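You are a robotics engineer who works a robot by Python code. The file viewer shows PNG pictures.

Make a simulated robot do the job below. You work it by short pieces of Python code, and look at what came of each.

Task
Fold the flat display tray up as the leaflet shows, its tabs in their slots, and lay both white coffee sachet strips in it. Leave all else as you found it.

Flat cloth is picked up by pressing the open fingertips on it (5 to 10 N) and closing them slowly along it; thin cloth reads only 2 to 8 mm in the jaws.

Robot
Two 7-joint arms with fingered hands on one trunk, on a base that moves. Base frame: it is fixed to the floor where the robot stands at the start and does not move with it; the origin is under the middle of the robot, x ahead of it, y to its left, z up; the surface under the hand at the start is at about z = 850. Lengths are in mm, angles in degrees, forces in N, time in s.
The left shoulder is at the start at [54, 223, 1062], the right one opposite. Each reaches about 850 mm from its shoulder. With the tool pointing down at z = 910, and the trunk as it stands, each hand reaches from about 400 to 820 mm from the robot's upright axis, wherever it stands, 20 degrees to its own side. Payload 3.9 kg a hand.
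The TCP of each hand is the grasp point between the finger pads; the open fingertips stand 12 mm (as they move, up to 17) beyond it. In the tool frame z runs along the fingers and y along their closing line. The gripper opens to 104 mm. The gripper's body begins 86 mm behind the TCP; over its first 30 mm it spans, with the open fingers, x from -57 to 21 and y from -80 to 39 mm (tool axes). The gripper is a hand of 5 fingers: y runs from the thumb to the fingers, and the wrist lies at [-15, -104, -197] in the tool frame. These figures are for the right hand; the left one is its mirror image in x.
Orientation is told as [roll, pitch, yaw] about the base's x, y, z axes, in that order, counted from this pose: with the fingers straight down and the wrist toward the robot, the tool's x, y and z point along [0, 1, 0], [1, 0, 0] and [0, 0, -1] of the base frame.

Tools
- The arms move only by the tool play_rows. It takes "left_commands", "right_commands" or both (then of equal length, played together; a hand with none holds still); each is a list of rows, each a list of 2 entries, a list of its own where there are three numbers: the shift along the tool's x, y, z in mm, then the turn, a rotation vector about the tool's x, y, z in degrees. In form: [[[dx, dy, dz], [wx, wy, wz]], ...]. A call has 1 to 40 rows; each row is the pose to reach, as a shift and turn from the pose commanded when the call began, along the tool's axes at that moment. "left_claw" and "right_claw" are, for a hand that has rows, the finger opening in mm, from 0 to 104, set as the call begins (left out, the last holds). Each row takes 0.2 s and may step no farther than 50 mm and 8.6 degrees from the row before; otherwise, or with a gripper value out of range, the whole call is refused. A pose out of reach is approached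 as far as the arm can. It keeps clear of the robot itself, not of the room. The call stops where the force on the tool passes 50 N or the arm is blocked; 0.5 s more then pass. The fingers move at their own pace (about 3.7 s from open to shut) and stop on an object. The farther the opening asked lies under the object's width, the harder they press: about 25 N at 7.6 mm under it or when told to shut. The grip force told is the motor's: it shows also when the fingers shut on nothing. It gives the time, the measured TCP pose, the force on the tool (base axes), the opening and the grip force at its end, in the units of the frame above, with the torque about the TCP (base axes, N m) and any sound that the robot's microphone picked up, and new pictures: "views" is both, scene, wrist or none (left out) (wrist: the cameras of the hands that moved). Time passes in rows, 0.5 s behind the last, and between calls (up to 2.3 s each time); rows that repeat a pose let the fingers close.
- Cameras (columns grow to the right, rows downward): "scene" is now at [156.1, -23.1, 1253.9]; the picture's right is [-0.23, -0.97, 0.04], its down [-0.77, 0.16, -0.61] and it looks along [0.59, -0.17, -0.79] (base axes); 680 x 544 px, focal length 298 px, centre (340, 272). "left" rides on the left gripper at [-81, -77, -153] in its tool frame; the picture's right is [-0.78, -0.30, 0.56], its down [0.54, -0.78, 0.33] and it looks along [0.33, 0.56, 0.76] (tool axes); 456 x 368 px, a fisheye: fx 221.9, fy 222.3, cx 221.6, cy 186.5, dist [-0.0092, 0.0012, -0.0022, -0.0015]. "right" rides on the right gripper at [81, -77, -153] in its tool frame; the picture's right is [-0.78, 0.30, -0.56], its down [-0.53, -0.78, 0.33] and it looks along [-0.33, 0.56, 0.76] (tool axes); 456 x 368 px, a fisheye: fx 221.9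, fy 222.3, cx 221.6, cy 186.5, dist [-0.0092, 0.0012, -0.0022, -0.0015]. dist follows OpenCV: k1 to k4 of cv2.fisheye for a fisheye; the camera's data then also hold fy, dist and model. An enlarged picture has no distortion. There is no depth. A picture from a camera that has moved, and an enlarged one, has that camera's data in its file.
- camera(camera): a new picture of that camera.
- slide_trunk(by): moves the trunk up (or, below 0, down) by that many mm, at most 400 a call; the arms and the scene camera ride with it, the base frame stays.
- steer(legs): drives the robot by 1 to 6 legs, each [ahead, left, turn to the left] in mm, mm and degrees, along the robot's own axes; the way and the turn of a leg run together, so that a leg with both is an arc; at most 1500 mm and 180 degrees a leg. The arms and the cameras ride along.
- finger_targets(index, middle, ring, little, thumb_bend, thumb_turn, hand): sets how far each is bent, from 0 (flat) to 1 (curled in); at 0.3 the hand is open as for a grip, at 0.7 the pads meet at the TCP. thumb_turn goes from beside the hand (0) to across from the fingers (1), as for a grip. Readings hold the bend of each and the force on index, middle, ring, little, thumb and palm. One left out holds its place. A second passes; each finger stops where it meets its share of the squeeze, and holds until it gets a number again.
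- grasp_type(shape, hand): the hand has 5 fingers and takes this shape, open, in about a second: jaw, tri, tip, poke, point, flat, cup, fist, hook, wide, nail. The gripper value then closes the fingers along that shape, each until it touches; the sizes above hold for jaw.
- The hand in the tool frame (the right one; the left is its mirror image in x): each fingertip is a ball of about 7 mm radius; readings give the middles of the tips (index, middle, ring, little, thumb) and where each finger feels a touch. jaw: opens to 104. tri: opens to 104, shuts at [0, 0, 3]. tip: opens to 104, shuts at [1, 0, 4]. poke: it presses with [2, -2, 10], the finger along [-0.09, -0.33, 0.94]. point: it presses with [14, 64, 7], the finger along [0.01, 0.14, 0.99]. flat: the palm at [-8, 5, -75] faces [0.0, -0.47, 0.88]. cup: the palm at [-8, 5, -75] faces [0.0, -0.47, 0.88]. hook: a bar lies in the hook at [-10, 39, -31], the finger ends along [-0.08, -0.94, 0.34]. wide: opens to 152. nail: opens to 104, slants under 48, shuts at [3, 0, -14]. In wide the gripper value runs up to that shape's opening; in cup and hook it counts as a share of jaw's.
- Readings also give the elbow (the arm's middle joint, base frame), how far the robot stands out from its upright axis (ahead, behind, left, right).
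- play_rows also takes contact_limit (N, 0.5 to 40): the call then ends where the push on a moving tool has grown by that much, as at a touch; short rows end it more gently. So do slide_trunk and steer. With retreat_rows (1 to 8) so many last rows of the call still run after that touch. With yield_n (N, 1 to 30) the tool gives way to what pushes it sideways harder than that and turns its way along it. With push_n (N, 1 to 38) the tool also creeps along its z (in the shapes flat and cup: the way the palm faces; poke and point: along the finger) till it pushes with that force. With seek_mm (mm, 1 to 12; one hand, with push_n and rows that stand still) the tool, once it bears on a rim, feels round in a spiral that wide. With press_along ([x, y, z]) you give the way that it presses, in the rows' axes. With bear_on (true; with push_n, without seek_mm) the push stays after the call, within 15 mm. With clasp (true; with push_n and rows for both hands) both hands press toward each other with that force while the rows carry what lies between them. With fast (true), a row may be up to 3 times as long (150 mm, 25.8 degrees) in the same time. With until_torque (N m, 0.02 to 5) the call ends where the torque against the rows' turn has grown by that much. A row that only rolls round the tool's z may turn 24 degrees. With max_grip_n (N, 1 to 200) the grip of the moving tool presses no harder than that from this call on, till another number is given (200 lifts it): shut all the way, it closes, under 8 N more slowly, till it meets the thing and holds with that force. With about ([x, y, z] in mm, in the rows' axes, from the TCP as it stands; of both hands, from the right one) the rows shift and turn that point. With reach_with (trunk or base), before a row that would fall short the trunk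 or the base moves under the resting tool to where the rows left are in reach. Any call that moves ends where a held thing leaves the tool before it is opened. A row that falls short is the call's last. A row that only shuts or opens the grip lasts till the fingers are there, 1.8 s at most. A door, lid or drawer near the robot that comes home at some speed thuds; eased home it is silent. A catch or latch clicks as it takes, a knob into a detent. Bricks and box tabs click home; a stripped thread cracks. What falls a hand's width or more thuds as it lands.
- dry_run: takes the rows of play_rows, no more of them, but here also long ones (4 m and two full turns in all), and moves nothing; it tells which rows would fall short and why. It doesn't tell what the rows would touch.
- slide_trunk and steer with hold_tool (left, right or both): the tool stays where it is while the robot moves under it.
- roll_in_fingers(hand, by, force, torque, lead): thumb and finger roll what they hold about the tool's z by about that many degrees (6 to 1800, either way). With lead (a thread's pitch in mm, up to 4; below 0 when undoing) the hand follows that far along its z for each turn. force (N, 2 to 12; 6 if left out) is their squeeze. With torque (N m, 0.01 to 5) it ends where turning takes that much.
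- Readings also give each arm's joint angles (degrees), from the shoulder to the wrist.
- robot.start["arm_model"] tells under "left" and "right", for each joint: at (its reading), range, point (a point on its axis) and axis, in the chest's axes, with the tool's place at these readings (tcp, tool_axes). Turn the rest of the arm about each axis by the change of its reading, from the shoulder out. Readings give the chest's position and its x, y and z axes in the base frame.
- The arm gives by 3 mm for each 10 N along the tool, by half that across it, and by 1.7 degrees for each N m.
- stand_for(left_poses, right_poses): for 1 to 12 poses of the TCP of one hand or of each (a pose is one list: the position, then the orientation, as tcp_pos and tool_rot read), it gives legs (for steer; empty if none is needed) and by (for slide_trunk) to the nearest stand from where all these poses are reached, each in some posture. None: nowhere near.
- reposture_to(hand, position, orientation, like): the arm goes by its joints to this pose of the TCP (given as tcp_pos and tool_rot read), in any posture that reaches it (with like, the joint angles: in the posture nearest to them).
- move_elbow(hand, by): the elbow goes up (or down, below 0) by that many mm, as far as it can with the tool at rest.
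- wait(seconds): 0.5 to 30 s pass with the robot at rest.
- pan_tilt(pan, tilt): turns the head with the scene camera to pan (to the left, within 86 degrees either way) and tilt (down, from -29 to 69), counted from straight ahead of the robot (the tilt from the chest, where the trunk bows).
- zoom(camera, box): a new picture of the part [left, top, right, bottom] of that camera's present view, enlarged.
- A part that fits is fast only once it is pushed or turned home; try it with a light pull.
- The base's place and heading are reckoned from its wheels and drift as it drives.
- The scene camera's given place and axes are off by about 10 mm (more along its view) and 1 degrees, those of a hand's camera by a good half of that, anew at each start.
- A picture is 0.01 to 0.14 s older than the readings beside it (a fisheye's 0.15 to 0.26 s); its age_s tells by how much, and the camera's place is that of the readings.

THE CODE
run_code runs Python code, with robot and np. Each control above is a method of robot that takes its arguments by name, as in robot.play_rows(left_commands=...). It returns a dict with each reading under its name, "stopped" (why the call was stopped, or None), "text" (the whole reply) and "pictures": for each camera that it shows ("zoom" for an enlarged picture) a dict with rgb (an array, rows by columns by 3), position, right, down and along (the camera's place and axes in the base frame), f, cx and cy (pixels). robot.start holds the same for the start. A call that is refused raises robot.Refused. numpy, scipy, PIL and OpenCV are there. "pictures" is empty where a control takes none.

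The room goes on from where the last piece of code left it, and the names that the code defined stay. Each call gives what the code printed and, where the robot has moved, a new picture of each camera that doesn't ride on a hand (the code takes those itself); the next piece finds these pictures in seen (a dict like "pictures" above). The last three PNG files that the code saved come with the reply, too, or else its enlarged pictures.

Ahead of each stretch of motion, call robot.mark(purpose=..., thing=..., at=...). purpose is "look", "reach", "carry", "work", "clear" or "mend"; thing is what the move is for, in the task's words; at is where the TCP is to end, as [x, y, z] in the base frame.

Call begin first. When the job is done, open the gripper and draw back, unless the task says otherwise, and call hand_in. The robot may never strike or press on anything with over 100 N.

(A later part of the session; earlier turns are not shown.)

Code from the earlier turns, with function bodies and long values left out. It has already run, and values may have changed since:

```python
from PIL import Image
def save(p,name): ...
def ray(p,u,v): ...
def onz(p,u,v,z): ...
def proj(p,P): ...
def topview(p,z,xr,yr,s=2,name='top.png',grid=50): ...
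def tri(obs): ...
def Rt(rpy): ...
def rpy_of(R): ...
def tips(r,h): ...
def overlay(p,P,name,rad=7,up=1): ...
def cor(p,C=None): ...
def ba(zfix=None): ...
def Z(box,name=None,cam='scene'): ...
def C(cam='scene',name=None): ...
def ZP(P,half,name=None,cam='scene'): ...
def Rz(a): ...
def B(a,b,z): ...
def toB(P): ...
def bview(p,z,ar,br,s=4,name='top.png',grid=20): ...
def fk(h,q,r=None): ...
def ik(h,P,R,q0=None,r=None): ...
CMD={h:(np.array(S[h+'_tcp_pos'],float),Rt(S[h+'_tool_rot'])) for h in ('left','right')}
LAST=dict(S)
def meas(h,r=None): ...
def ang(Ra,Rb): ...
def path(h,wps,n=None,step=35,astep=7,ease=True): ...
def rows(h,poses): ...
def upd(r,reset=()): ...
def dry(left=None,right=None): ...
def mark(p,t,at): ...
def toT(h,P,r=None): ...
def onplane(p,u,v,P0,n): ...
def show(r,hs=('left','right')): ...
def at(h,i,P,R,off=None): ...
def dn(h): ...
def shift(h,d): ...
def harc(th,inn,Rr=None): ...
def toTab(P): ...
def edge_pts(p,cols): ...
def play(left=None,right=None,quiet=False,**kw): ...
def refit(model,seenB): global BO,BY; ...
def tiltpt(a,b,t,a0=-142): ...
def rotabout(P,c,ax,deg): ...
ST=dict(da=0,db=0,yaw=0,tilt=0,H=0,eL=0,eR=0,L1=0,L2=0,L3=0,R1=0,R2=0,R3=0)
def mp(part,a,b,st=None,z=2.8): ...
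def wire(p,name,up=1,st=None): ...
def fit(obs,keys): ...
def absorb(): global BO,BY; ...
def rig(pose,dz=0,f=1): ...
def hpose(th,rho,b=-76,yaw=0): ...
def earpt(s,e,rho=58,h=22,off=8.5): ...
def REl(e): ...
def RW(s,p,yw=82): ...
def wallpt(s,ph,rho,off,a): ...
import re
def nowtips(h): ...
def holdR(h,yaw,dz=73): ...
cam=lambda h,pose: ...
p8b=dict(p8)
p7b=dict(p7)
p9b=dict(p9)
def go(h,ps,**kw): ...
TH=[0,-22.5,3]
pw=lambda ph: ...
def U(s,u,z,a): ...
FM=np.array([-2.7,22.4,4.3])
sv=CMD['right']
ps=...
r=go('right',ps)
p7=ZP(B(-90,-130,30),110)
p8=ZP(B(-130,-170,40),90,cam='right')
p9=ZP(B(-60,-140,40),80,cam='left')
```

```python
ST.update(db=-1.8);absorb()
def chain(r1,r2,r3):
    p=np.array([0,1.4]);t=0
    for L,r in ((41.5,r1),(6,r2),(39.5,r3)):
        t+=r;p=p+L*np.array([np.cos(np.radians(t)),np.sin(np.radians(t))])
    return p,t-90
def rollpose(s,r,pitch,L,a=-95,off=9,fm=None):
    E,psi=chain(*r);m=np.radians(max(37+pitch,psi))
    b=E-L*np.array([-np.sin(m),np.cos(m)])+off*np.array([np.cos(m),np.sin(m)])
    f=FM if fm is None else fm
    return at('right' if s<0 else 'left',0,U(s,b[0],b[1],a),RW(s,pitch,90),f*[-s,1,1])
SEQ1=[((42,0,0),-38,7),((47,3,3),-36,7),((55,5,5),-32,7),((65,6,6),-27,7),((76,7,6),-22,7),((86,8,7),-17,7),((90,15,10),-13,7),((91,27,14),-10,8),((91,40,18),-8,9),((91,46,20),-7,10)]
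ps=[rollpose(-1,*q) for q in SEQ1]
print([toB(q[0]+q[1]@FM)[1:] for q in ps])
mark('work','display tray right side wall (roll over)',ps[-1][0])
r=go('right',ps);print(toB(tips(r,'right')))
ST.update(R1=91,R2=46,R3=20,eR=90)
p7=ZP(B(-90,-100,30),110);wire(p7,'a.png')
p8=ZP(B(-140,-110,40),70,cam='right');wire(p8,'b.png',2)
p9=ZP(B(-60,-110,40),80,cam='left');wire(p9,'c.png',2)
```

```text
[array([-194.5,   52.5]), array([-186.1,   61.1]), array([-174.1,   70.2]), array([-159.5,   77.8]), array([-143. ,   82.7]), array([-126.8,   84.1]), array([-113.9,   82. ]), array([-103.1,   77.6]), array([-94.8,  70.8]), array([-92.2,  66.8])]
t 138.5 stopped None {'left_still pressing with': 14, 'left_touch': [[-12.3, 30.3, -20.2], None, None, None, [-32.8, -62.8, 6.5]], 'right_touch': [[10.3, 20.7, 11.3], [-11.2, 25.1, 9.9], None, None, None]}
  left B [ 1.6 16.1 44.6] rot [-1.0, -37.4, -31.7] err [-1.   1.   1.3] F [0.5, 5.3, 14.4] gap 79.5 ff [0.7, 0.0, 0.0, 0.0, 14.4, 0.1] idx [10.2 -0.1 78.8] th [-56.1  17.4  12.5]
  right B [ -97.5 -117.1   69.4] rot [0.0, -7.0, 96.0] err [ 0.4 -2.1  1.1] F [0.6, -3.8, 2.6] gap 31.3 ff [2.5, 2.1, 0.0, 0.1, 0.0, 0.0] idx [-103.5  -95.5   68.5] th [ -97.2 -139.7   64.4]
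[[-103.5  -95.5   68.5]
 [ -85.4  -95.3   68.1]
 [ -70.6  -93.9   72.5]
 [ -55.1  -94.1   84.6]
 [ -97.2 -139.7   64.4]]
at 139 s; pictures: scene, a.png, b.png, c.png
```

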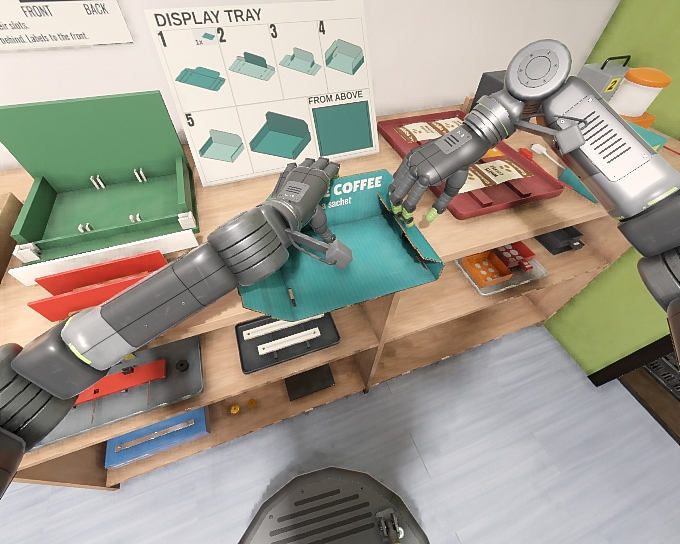

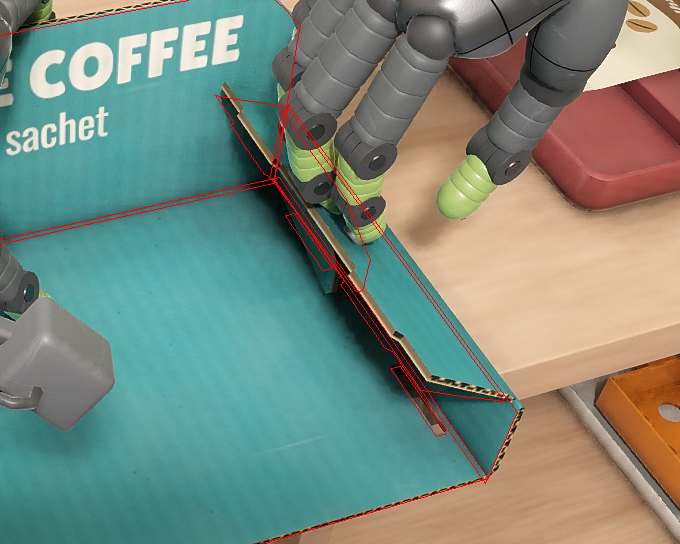

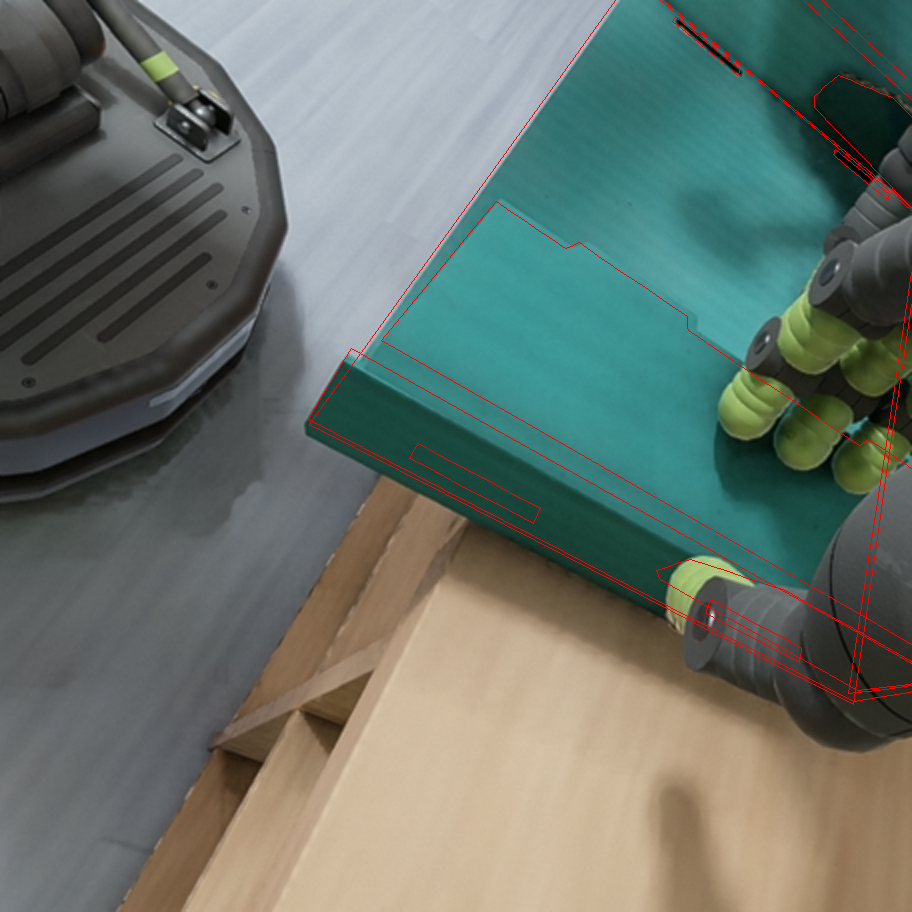

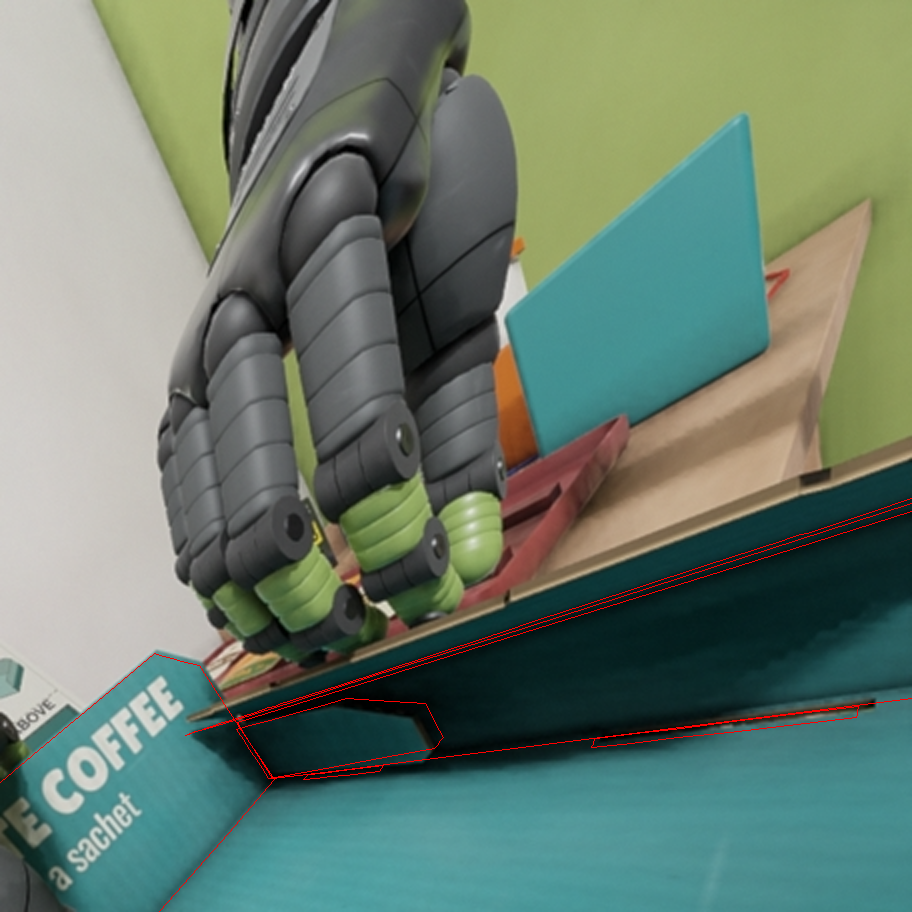

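```python
ps=[rollpose(-1,*q) for q in [((90,53,24),-7,10),((88,60,29),-7,10.5),((86,63,31),-7,11)]]
r=go('right',ps);print(toB(tips(r,'right')))
ST.update(R1=88,R2=60,R3=30,eR=90)
p7=ZP(B(-90,-100,30),110);wire(p7,'a.png')
p8=ZP(B(-175,-110,30),40,'b.png')
p9=ZP(B(-60,-110,30),70,cam='left');wire(p9,'c.png',2)
```

```text
t 139.9 stopped None {'left_still pressing with': 14, 'left_touch': [[-11.6, 29.8, -20.8], None, None, None, [-33.1, -61.2, 5.5]], 'right_touch': [[10.3, 26.5, 13.2], [-8.3, 22.5, 13.1], None, None, None]}
  left B [ 1.7 16.4 44.6] rot [-0.9, -37.5, -31.6] err [-0.9  1.3  1.3] F [1.0, 4.4, 13.9] gap 79.5 ff [0.7, 0.0, 0.0, 0.1, 13.9, 0.0] idx [10.3  0.2 78.9] th [-57.1  16.3  12.6]
  right B [ -95.6 -112.4   58.7] rot [-0.1, -7.0, 96.4] err [2.1 0.9 2.3] F [0.3, 0.0, 3.4] gap 30.3 ff [1.2, 2.8, 0.1, 0.0, 0.0, 0.0] idx [-101.3  -86.5   57.3] th [ -95.2 -134.9   53.7]
[[-101.3  -86.5   57.3]
 [ -85.1  -87.5   56.7]
 [ -68.9  -89.    61.8]
 [ -53.4  -89.1   74. ]
 [ -95.2 -134.9   53.7]]
at 140 s; pictures: scene, a.png, b.png, c.png
```

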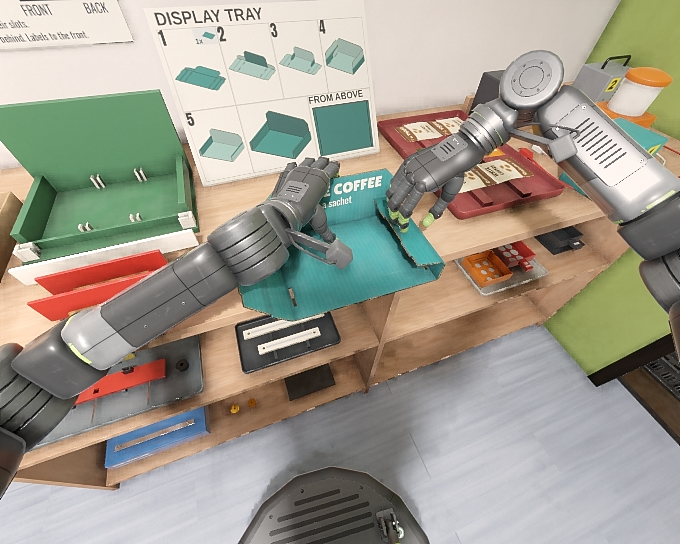

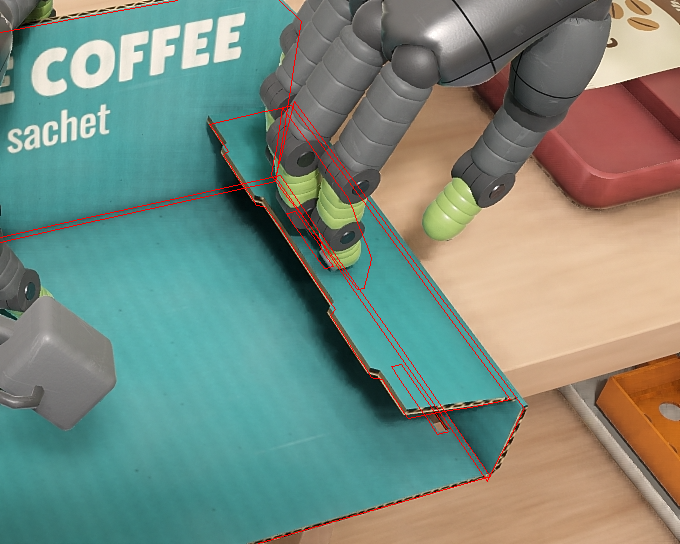

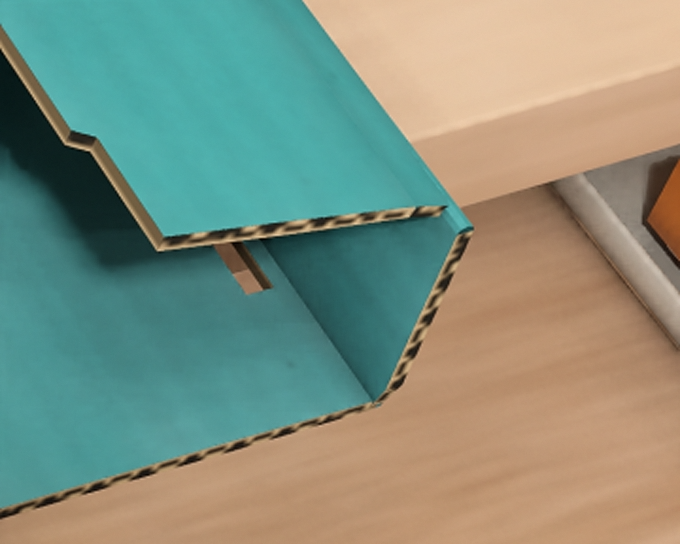

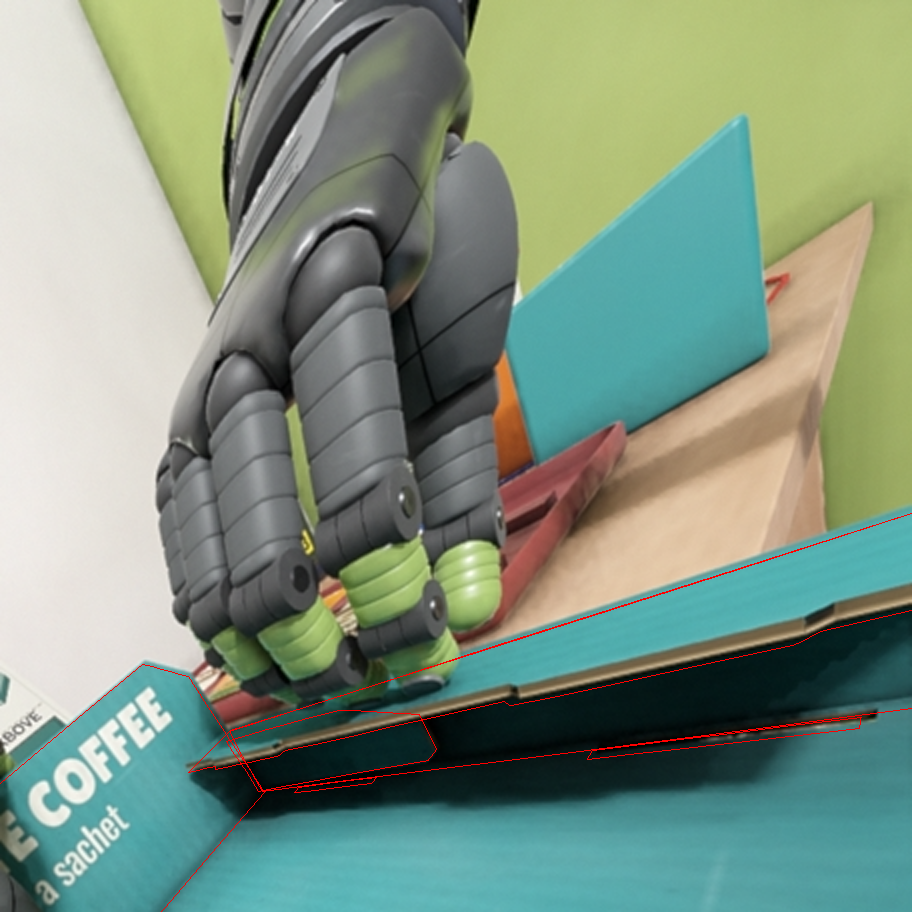

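```python
def fpose(s,u,z,pitch,a=-95,fm=None):
    f=FM if fm is None else np.array(fm)
    return at('right' if s<0 else 'left',0,U(s,u,z,a),RW(s,pitch,90),f*[-s,1,1])
ps=[fpose(-1,*q) for q in [(-31,48,-7),(-31.5,42,-6),(-31.5,36,-3),(-31.5,31,0),(-31,28.5,2)]]
r=go('right',ps);print(toB(tips(r,'right')))
ST.update(R1=87,R2=80,R3=55,eR=90)
p7=ZP(B(-90,-100,30),110);wire(p7,'a.png')
p8=ZP(B(-140,-115,30),60,cam='right');wire(p8,'b.png',2)
p9=ZP(B(-60,-110,30),70,cam='left');wire(p9,'c.png',2)
```

```text
t 141.5 stopped None {'left_still pressing with': 14, 'left_touch': [[-11.9, 29.5, -20.1], None, None, None, [-32.9, -61.6, 6.8]], 'right_touch': [None, [-11.2, 20.1, 11.6], None, None, None]}
  left B [ 2.3 15.7 45.1] rot [-0.9, -37.5, -31.6] err [-0.3  0.7  1.8] F [0.5, 3.4, 13.0] gap 79.4 ff [0.5, 0.0, 0.0, 0.1, 13.5, 0.0] idx [10.9 -0.5 79.4] th [-55.2  14.8  13.9]
  right B [ -96.1 -110.3   37.2] rot [-0.4, 1.8, 96.3] err [1.3 2.1 3.6] F [-0.1, 1.8, 6.4] gap 31.2 ff [0.1, 5.4, 0.0, 0.0, 0.0, 0.1] idx [-101.6  -88.3   32.5] th [ -95.8 -133.4   35.7]
[[-101.6  -88.3   32.5]
 [ -85.   -89.2   33.1]
 [ -69.4  -86.7   36.8]
 [ -54.   -85.    49. ]
 [ -95.8 -133.4   35.7]]
at 142 s; pictures: scene, a.png, b.png, c.png
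```

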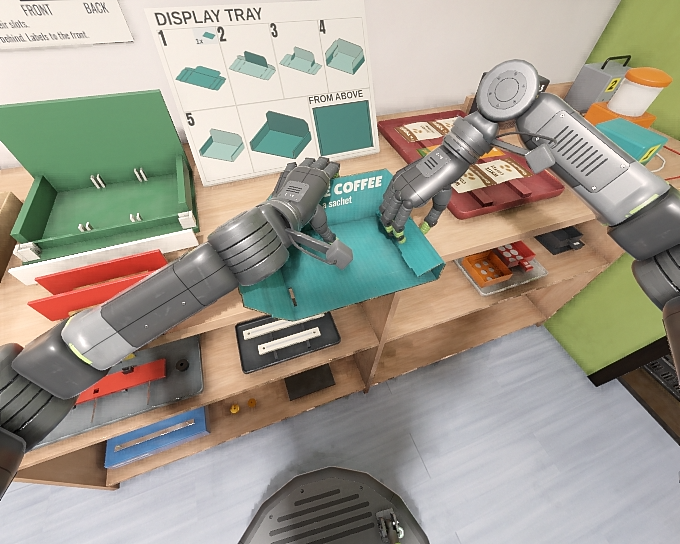

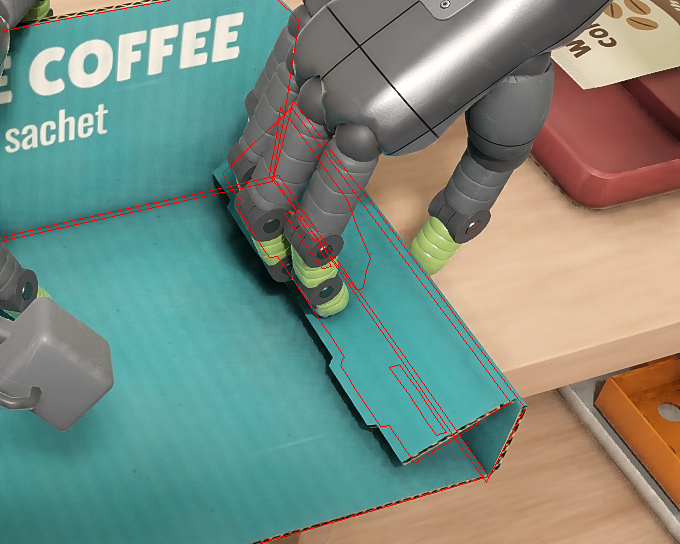

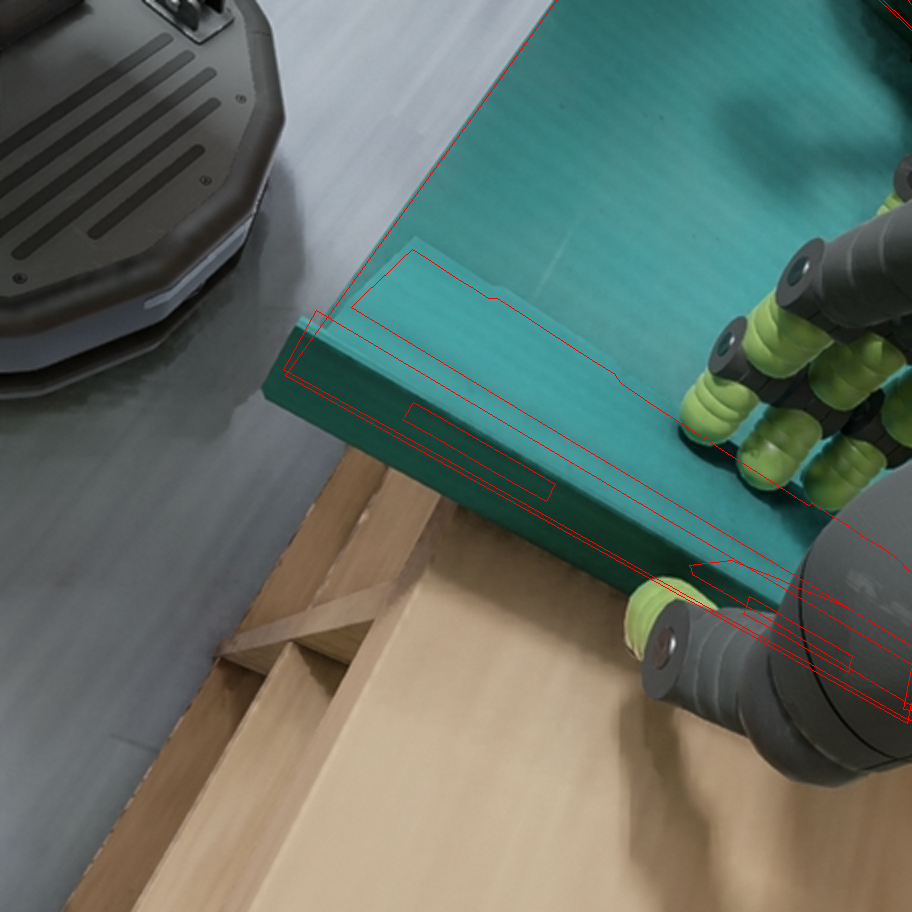

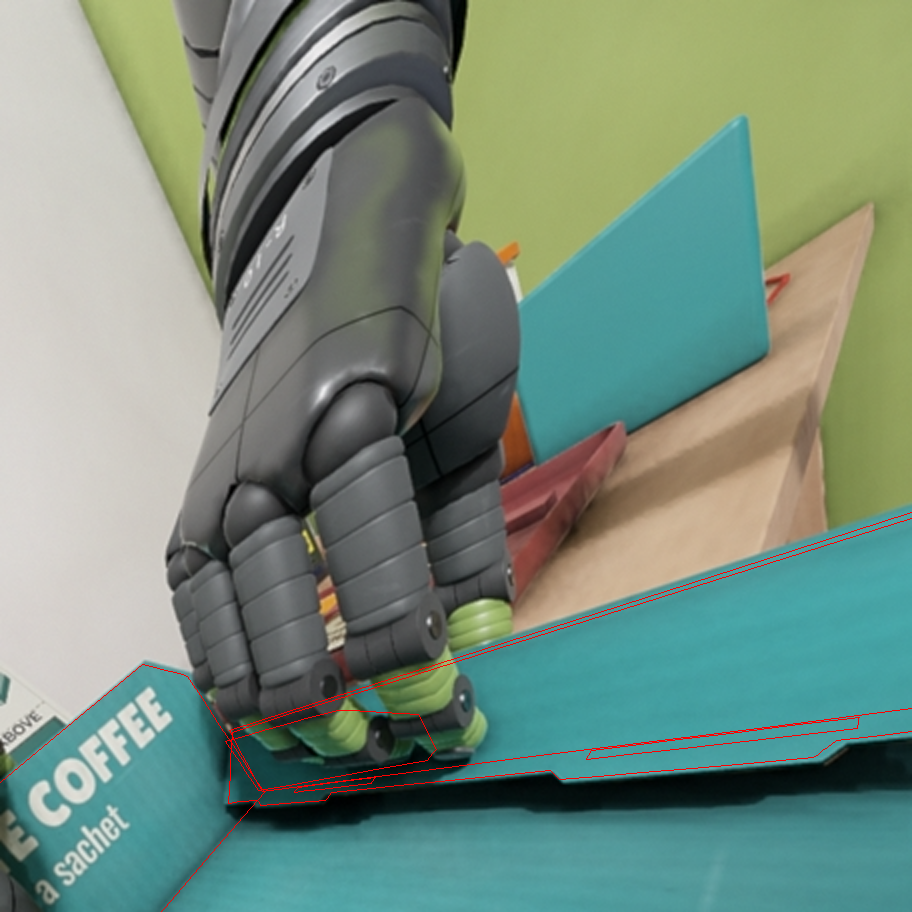

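```python
def tpose(s,u,z,pitch,a=-97.7): return (U(s,u,z,a),RW(s,pitch,90))
ps=[tpose(-1,-5,29,3),tpose(-1,-3,26,4),tpose(-1,-3,25,4)]
mark('work','display tray right side wall (tabs into slots)',ps[-1][0])
r=go('right',ps,right_claw=18,max_grip_n=20);print(toB(tips(r,'right')))
ps=[tpose(-1,-2.5,23.5,4),tpose(-1,-2,23,4),tpose(-1,-2,23,4),tpose(-1,-2,23,4)]
if sum(LAST['right_finger forces'][:3])>2:
    r=go('right',ps,right_claw=3);print(toB(tips(r,'right')),r['right_grasp_force'])
ST.update(R1=90,R2=90,R3=90,eR=90)
p7=ZP(B(-110,-100,20),80,'a.png')
p8=ZP(B(-140,-115,30),60,cam='right');wire(p8,'b.png',2)
p9=ZP(B(-70,-110,20),70,cam='left');wire(p9,'c.png',2)
```

```text
t 143.4 stopped stopped in row 3 (left hand): the held thing left the tool; the commanded pose is now the measured one {'left_still pressing with': 14, 'left_touch': [[-12.4, 29.4, -19.8], None, None, None, [-35.4, -61.3, 6.4]], 'right_touch': [[5.8, 12.8, 6.9], [-14.3, 16.8, 9.8], None, None, [0.8, -10.1, 1.9]]}
  left B [ 1.7 13.2 43.3] rot [-1.1, -37.5, -31.5] err [-0.6 -1.9  0. ] F [0.4, 3.0, 14.0] gap 78.5 ff [0.4, 0.0, 0.0, 0.1, 14.5, 0.1] idx [10.3 -2.9 77.6] th [-56.4  10.7  12.3]
  right B [ -97.6 -117.4   29.2] rot [-0.1, 3.7, 96.2] err [0. 0. 0.] F [-1.0, 0.1, 2.2] gap 24.9 ff [3.7, 0.9, 0.4, 0.1, 2.9, 0.0] idx [-103.3  -99.6   25.3] th [ -98.8 -134.1   28. ]
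t 144.3 stopped None {'left_still pressing with': 14, 'left_touch': [[-12.2, 30.5, -19.7], None, None, None, [-34.7, -61.2, 6.0]], 'right_touch': [[6.7, 11.6, 6.4], [-12.1, 13.6, 7.0], [-27.5, 10.1, 2.6], None, [0.0, -8.9, 1.6]]}
  left B [ 1.6 13.2 43.2] rot [-1.1, -37.5, -31.5] err [-0.7 -1.9 -0.1] F [0.4, 3.2, 14.2] gap 78.4 ff [0.4, 0.1, 0.0, 0.0, 14.6, 0.0] idx [10.2 -2.9 77.5] th [-56.5  10.7  12.2]
  right B [ -96.8 -118.3   26.8] rot [-0.2, 4.1, 95.9] err [ 0.9 -0.2  1.8] F [2.2, -2.3, 6.5] gap 20.1 ff [6.1, 1.3, 1.0, 0.0, 10.3, 0.1] idx [-103.1 -102.8   21.6] th [ -96.6 -132.3   26.1]
[[-103.1 -102.8   21.6]
 [ -85.3 -101.8   21.6]
 [ -69.3 -103.4   25.8]
 [ -54.2 -103.    38.9]
 [ -96.6 -132.3   26.1]]
t 145.3 stopped None {'left_mean force': [0.99, 3.0, 14.04], 'left_still pressing with': 14, 'left_touch': [[-11.3, 29.9, -20.7], None, None, None, [-34.8, -60.7, 5.7]], 'right_mean force': [0.52, -2.83, 11.08], 'right_touch': [[6.4, 12.2, 6.4], [-12.9, 13.7, 10.5], [-27.5, 10.1, 3.6], None, [0.1, -9.2, 1.7]]}
  left B [ 1.4 13.3 43.3] rot [-1.0, -37.6, -31.6] err [-0.9 -1.8  0. ] F [1.2, 3.3, 14.1] gap 78.4 ff [0.5, 0.1, 0.0, 0.0, 14.4, 0.0] idx [10.  -2.8 77.6] th [-56.7  10.8  12.2]
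  right B [ -96.9 -118.3   26.6] rot [-0.4, 3.9, 96.2] err [0.7 0.8 3.6] F [1.2, -2.8, 11.8] gap 18.3 ff [10.4, 4.0, 1.8, 0.0, 18.3, 0.1] idx [-103.5 -103.7   22. ] th [ -96.7 -132.3   25.9]
[[-103.5 -103.7   22. ]
 [ -85.5 -101.7   21.5]
 [ -70.4 -103.7   25.9]
 [ -54.4 -102.8   38.9]
 [ -96.7 -132.3   25.9]] 19.9
at 145 s; pictures: scene, a.png, b.png, c.png
```

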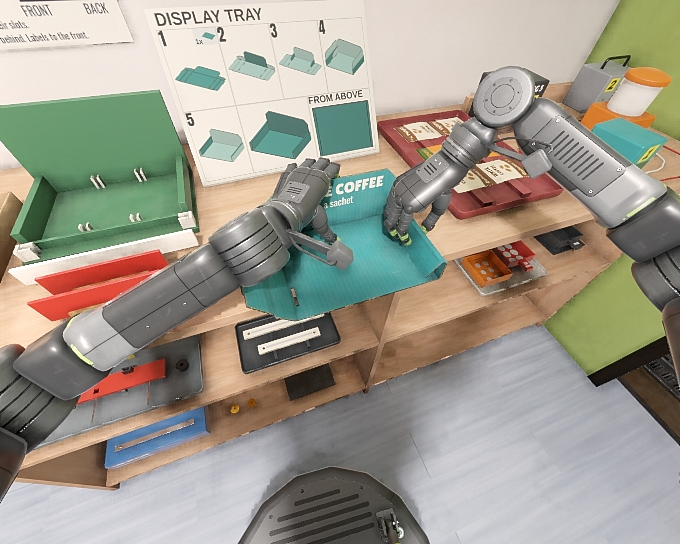

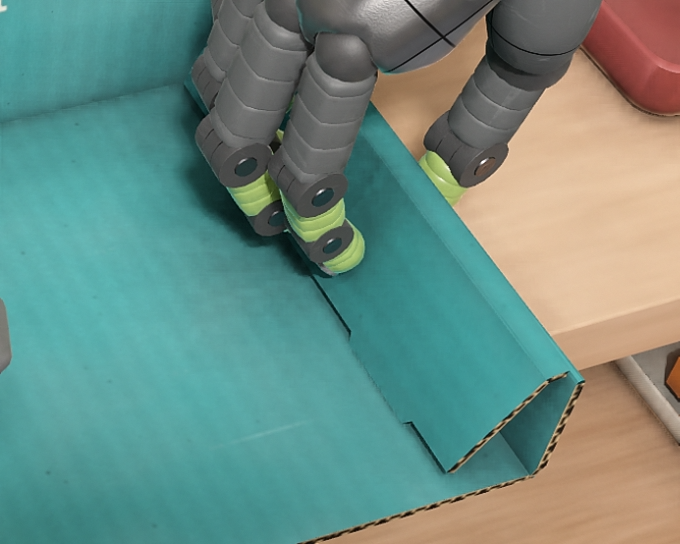

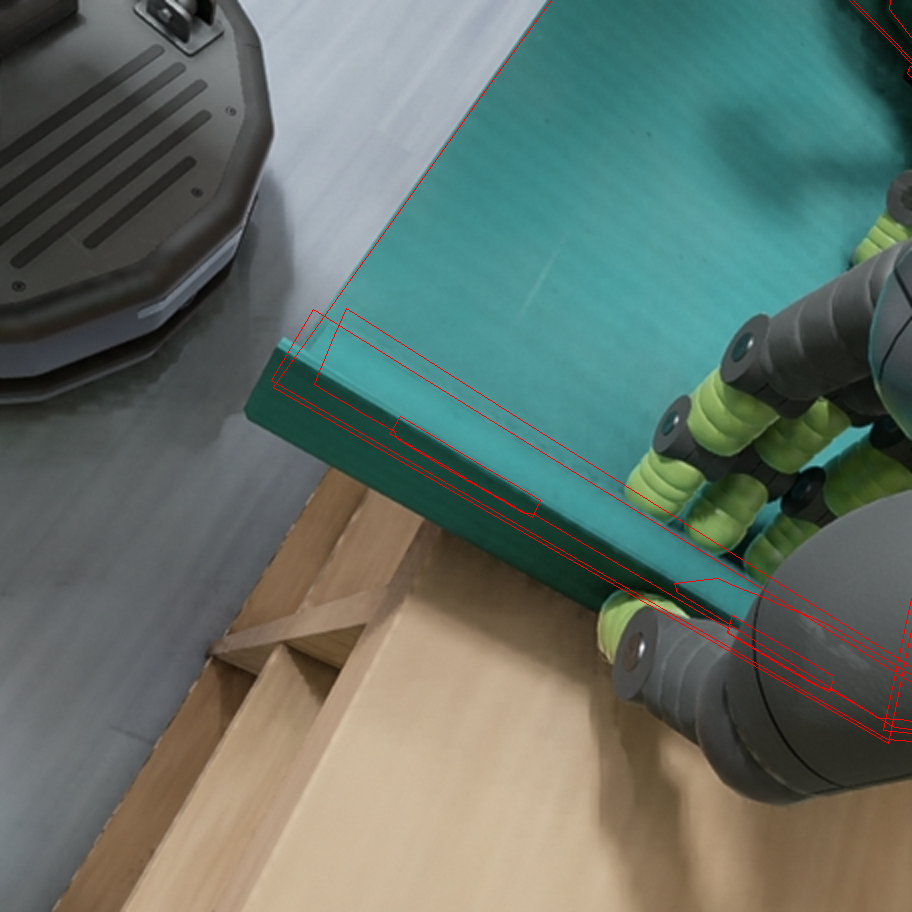

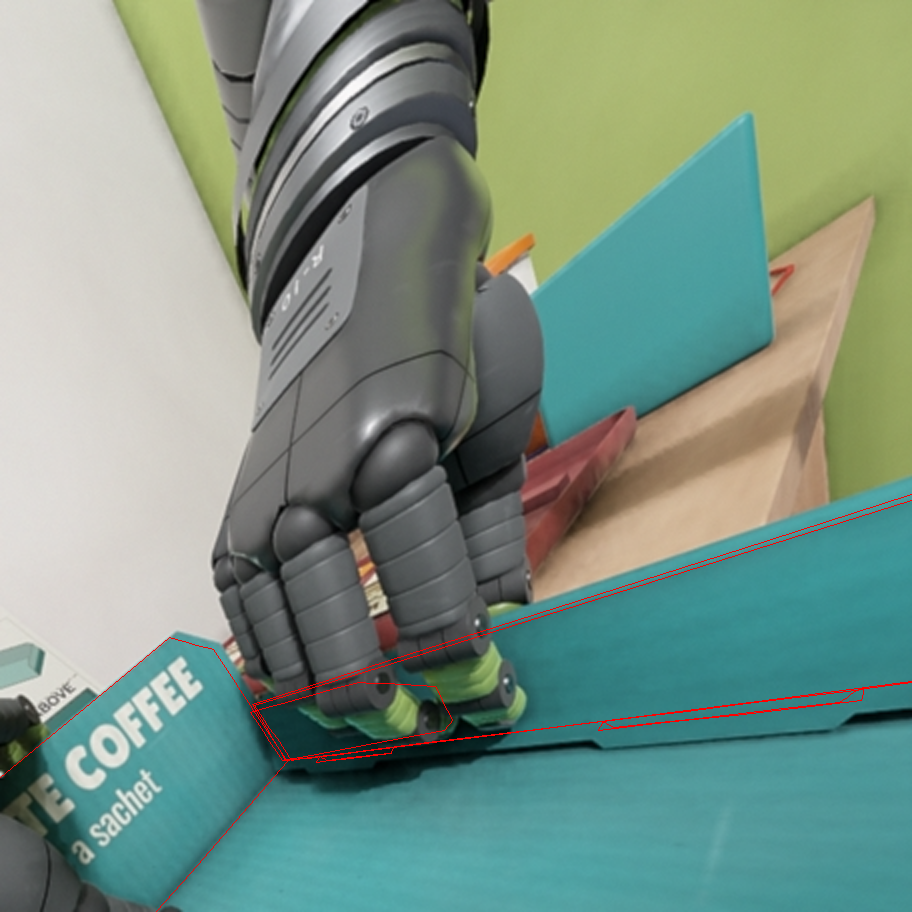

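```python
ps=[tpose(-1,-2,26,3),tpose(-1,-1.5,27.5,1),tpose(-1,-1,28,-1),tpose(-1,-1,28,-2),tpose(-1,-1,28,-2),tpose(-1,-1,28,-2)]
r=go('right',ps,right_claw=0,max_grip_n=25);print(toB(tips(r,'right')),r['right_grasp_force'])
p7=ZP(B(-110,-100,20),80,'a.png')
p8=ZP(B(-175,-115,25),35,'b.png')
p9=ZP(B(-70,-110,20),70,cam='left');wire(p9,'c.png',2)
```

```text
t 147.1 stopped stopped in row 6 (left hand): the held thing left the tool; the commanded pose is now the measured one {'left_mean force': [-0.17, 4.02, 14.99], 'left_still pressing with': 14, 'left_touch': [None, None, None, None, [-34.7, -60.9, 5.7]], 'right_mean force': [2.22, -2.3, 2.06], 'right_touch': [[6.8, 10.7, 5.3], [-11.8, 12.5, 7.0], [-26.2, 10.6, 1.6], None, [0.8, -6.9, 1.7]]}
  left B [ 1.7 13.1 43.3] rot [-1.2, -37.3, -31.7] err [-0.6 -2.   0. ] F [0.4, 4.3, 14.9] gap 78.5 ff [0.3, 0.0, 0.0, 0.0, 14.5, 0.0] idx [10.4 -3.1 77.5] th [-56.6  10.9  12.5]
  right B [ -95.2 -120.6   27.7] rot [-0.1, -1.7, 96.2] err [0. 0. 0.] F [1.8, -2.7, 0.8] gap 16.2 ff [9.6, 3.7, 2.8, 0.1, 20.8, 0.1] idx [-102.6 -105.8   24.2] th [ -95.8 -132.    26.4]
t 147.6 stopped None {'left_still pressing with': 14, 'left_touch': [None, None, None, None, [-35.4, -60.9, 5.0]], 'right_touch': [[5.6, 11.0, 4.7], [-12.7, 11.5, 6.5], [-26.9, 9.1, 2.1], None, [0.0, -6.9, 1.4]]}
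  left B [ 1.6 13.  43.2] rot [-1.2, -37.3, -31.7] err [-0.7 -2.1 -0.1] F [0.2, 4.2, 14.2] gap 78.8 ff [0.1, 0.1, 0.1, 0.0, 14.5, 0.1] idx [ 9.3 -2.6 77.4] th [-56.7  10.8  12.4]
  right B [ -97.6 -120.1   28. ] rot [-0.1, -1.7, 96.2] err [ 0.1 -0.1  0. ] F [3.2, -2.7, 0.1] gap 17.1 ff [10.2, 3.4, 2.3, 0.1, 20.9, 0.1] idx [-103.8 -105.    25.9] th [ -97.3 -131.6   26.8]
[[-103.8 -105.    25.9]
 [ -86.7 -105.    25.9]
 [ -70.3 -106.2   28.4]
 [ -55.  -105.9   41.5]
 [ -97.3 -131.6   26.8]] 24.8
at 148 s; pictures: scene, a.png, b.png, c.png
```

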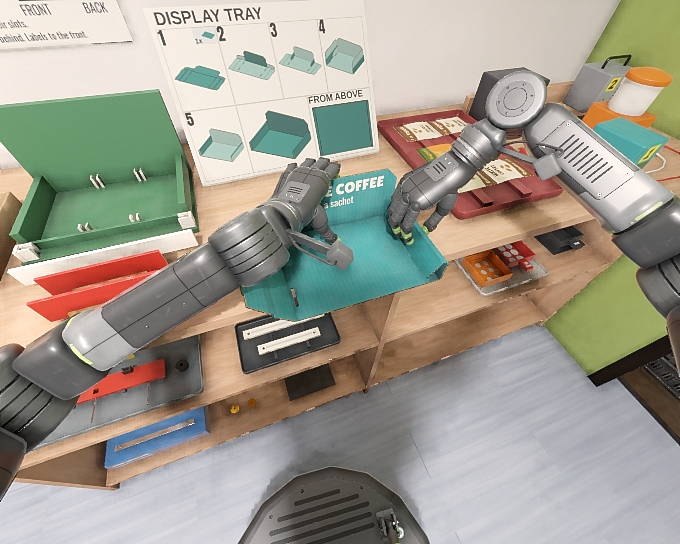

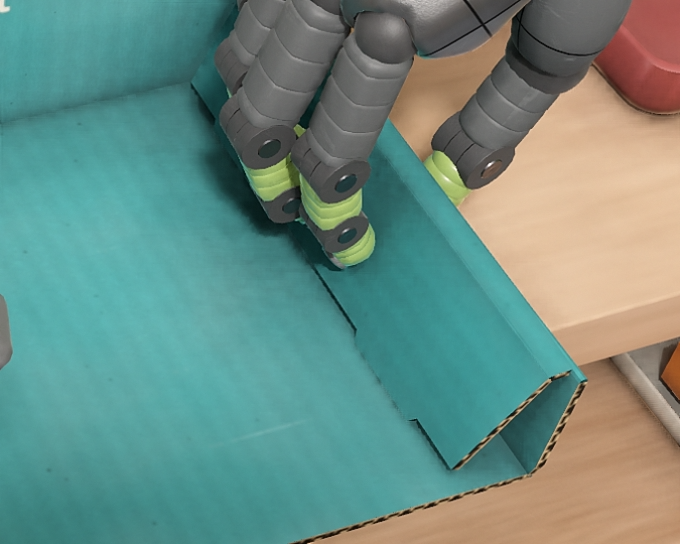

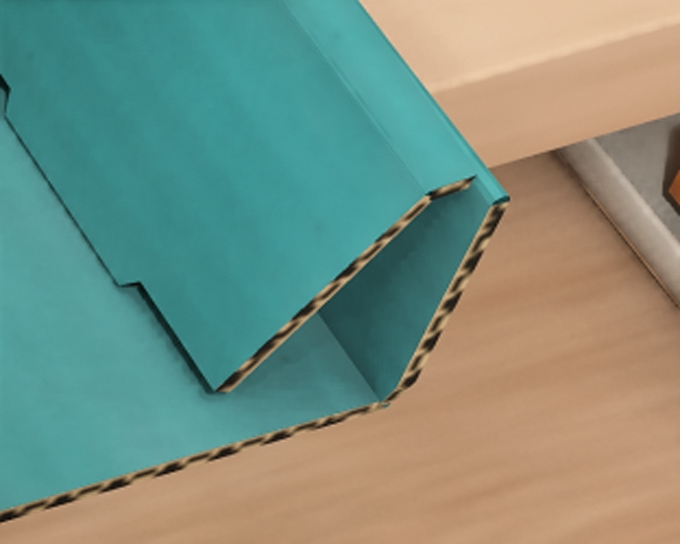

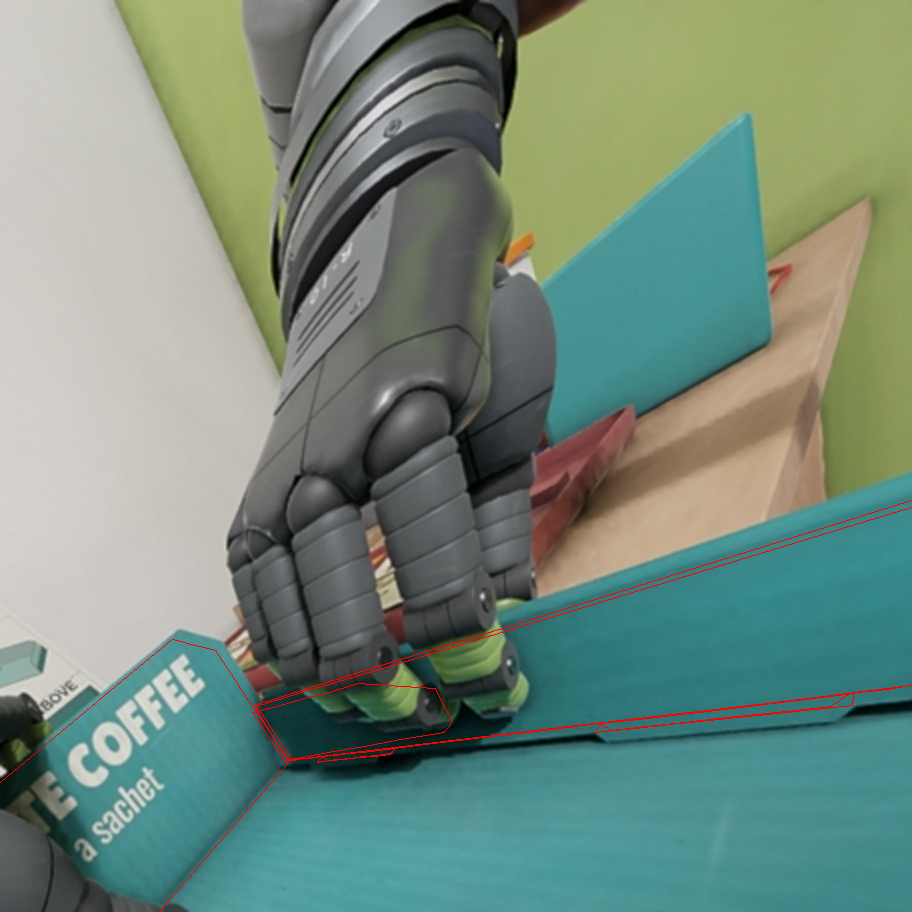

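```python
ST.update(R1=90,R2=85,R3=78)
fit([(p8,(385,402),'base',-181.5,-121,1.4),(p8,(503,205),'out',-182.5,-162.5,1.4),(p8,(430,197),'in',-178.5,-168.5,1.4),(p8,(222,390),'in',-175.5,-208,1.4),(p7,(191,86),'in',-7.5,-208,0)],['da','db','yaw','R1','R2','R3'])
print(toB(mp('in',-140,-211,z=1.4)),toB(mp('base',-140,-114.7)))
ps=[tpose(-1,-2,28,-2),tpose(-1,-3.5,26,-2),tpose(-1,-4,21,-2),tpose(-1,-4,17,-2),tpose(-1,-4,16,-2)]
r=go('right',ps,right_claw=24);print(toB(tips(r,'right')),r['right_grasp_force'])
p7=ZP(B(-110,-100,20),80,'a.png')
p9=ZP(B(-90,-105,20),45,'c.png',cam='left')
```

```text
{'da': -0.2, 'db': -4.8, 'yaw': 0.1, 'R1': 89.0, 'R2': 111.0, 'R3': 45.7} [ 0.1  0.5 -0.7 -0.8  0.4  0.   0.3  0.8 -0.1 -0.7]
[-140.  -103.6    2.1] [-140.  -119.7    2.8]
t 149.1 stopped None {'left_still pressing with': 14, 'left_touch': [None, None, None, None, [-35.3, -61.2, 5.0]], 'right_touch': [[5.4, 12.5, 4.7], [-11.4, 12.8, 5.3], [-27.2, 12.9, 3.2], None, [0.0, -10.3, 1.5]]}
  left B [ 1.4 13.  43.2] rot [-1.2, -37.5, -31.5] err [-0.9 -2.1 -0.1] F [0.0, 4.4, 14.8] gap 78.5 ff [0.3, 0.1, 0.0, 0.0, 14.9, 0.1] idx [ 9.1 -2.5 77.5] th [-56.8  10.5  12.3]
  right B [ -98.  -117.2   16.9] rot [-0.1, -1.8, 96.0] err [-0.3 -0.2  0.9] F [0.3, -3.0, 2.9] gap 24.5 ff [2.6, 1.1, 0.5, 0.1, 7.1, 0.1] idx [-104.4  -99.9   14.5] th [ -98.2 -132.9   14. ]
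[[-104.4  -99.9   14.5]
 [ -86.7  -97.9   14.7]
 [ -70.4 -100.3   17.4]
 [ -55.   -99.4   30.7]
 [ -98.2 -132.9   14. ]] 7.2
at 149 s; pictures: scene, a.png, c.png
```

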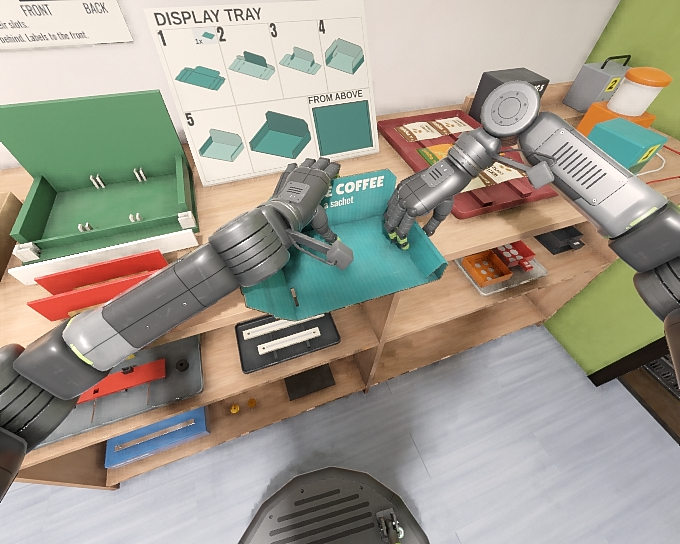

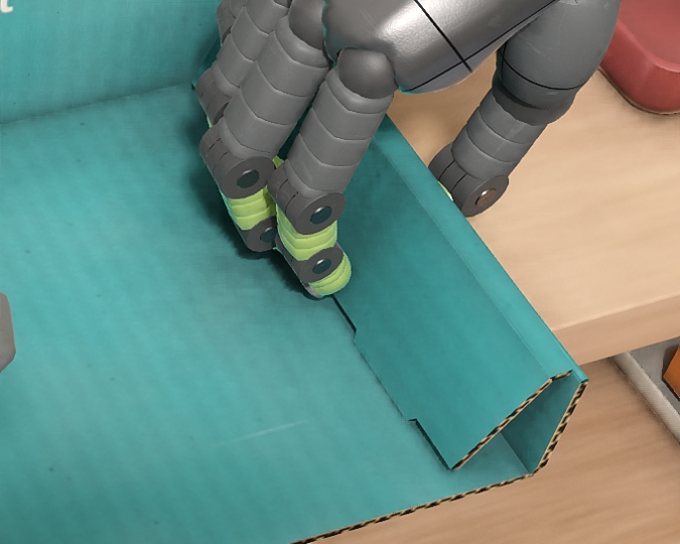

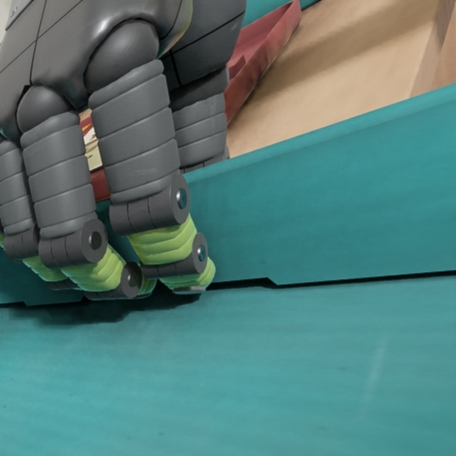

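```python
ps=[tpose(-1,u,z,p) for u,z,p in [(-3,17,-2),(-1,18,-3),(0.5,19,-4),(2,19.5,-4),(2,19.5,-4),(2,19.5,-4),(2,19.5,-4)]]
r=go('right',ps,right_claw=2,max_grip_n=35);print(toB(tips(r,'right')),r['right_grasp_force'])
p7=ZP(B(-110,-100,20),80,'a.png')
p8=ZP(B(-175,-115,25),35,'b.png')
p9=ZP(B(-70,-110,20),70,'c.png',cam='left')
```

```text
t 150.8 stopped None {'left_mean force': [-0.3, 1.25, 12.87], 'left_still pressing with': 14, 'left_touch': [None, None, None, None, [-37.1, -60.4, 4.5]], 'right_mean force': [0.26, 1.55, -2.36], 'right_touch': [[7.7, 12.4, 5.3], [-10.4, 12.4, 5.6], [-27.5, 12.5, 2.0], None, [-0.3, -8.2, 1.7]]}
  left B [ 1.2 12.8 42.3] rot [-1.4, -37.6, -31.4] err [-1.1 -2.3 -1. ] F [-1.3, 0.7, 13.0] gap 78.0 ff [0.1, 0.0, 0.0, 0.1, 13.0, 0.1] idx [ 8.9 -2.5 76.6] th [-58.5   9.   12. ]
  right B [ -99.6 -123.6   17.5] rot [-0.1, -4.0, 96.2] err [-1.8 -0.8 -2. ] F [0.9, 2.5, -2.7] gap 18.5 ff [10.0, 6.1, 3.2, 0.0, 19.3, 0.1] idx [-106.8 -106.3   14.7] th [-100.2 -136.5   15. ]
[[-106.8 -106.3   14.7]
 [ -88.2 -105.1   14.7]
 [ -72.1 -106.7   18.6]
 [ -56.2 -107.9   31.9]
 [-100.2 -136.5   15. ]] 25.0
at 151 s; pictures: scene, a.png, b.png, c.png
```

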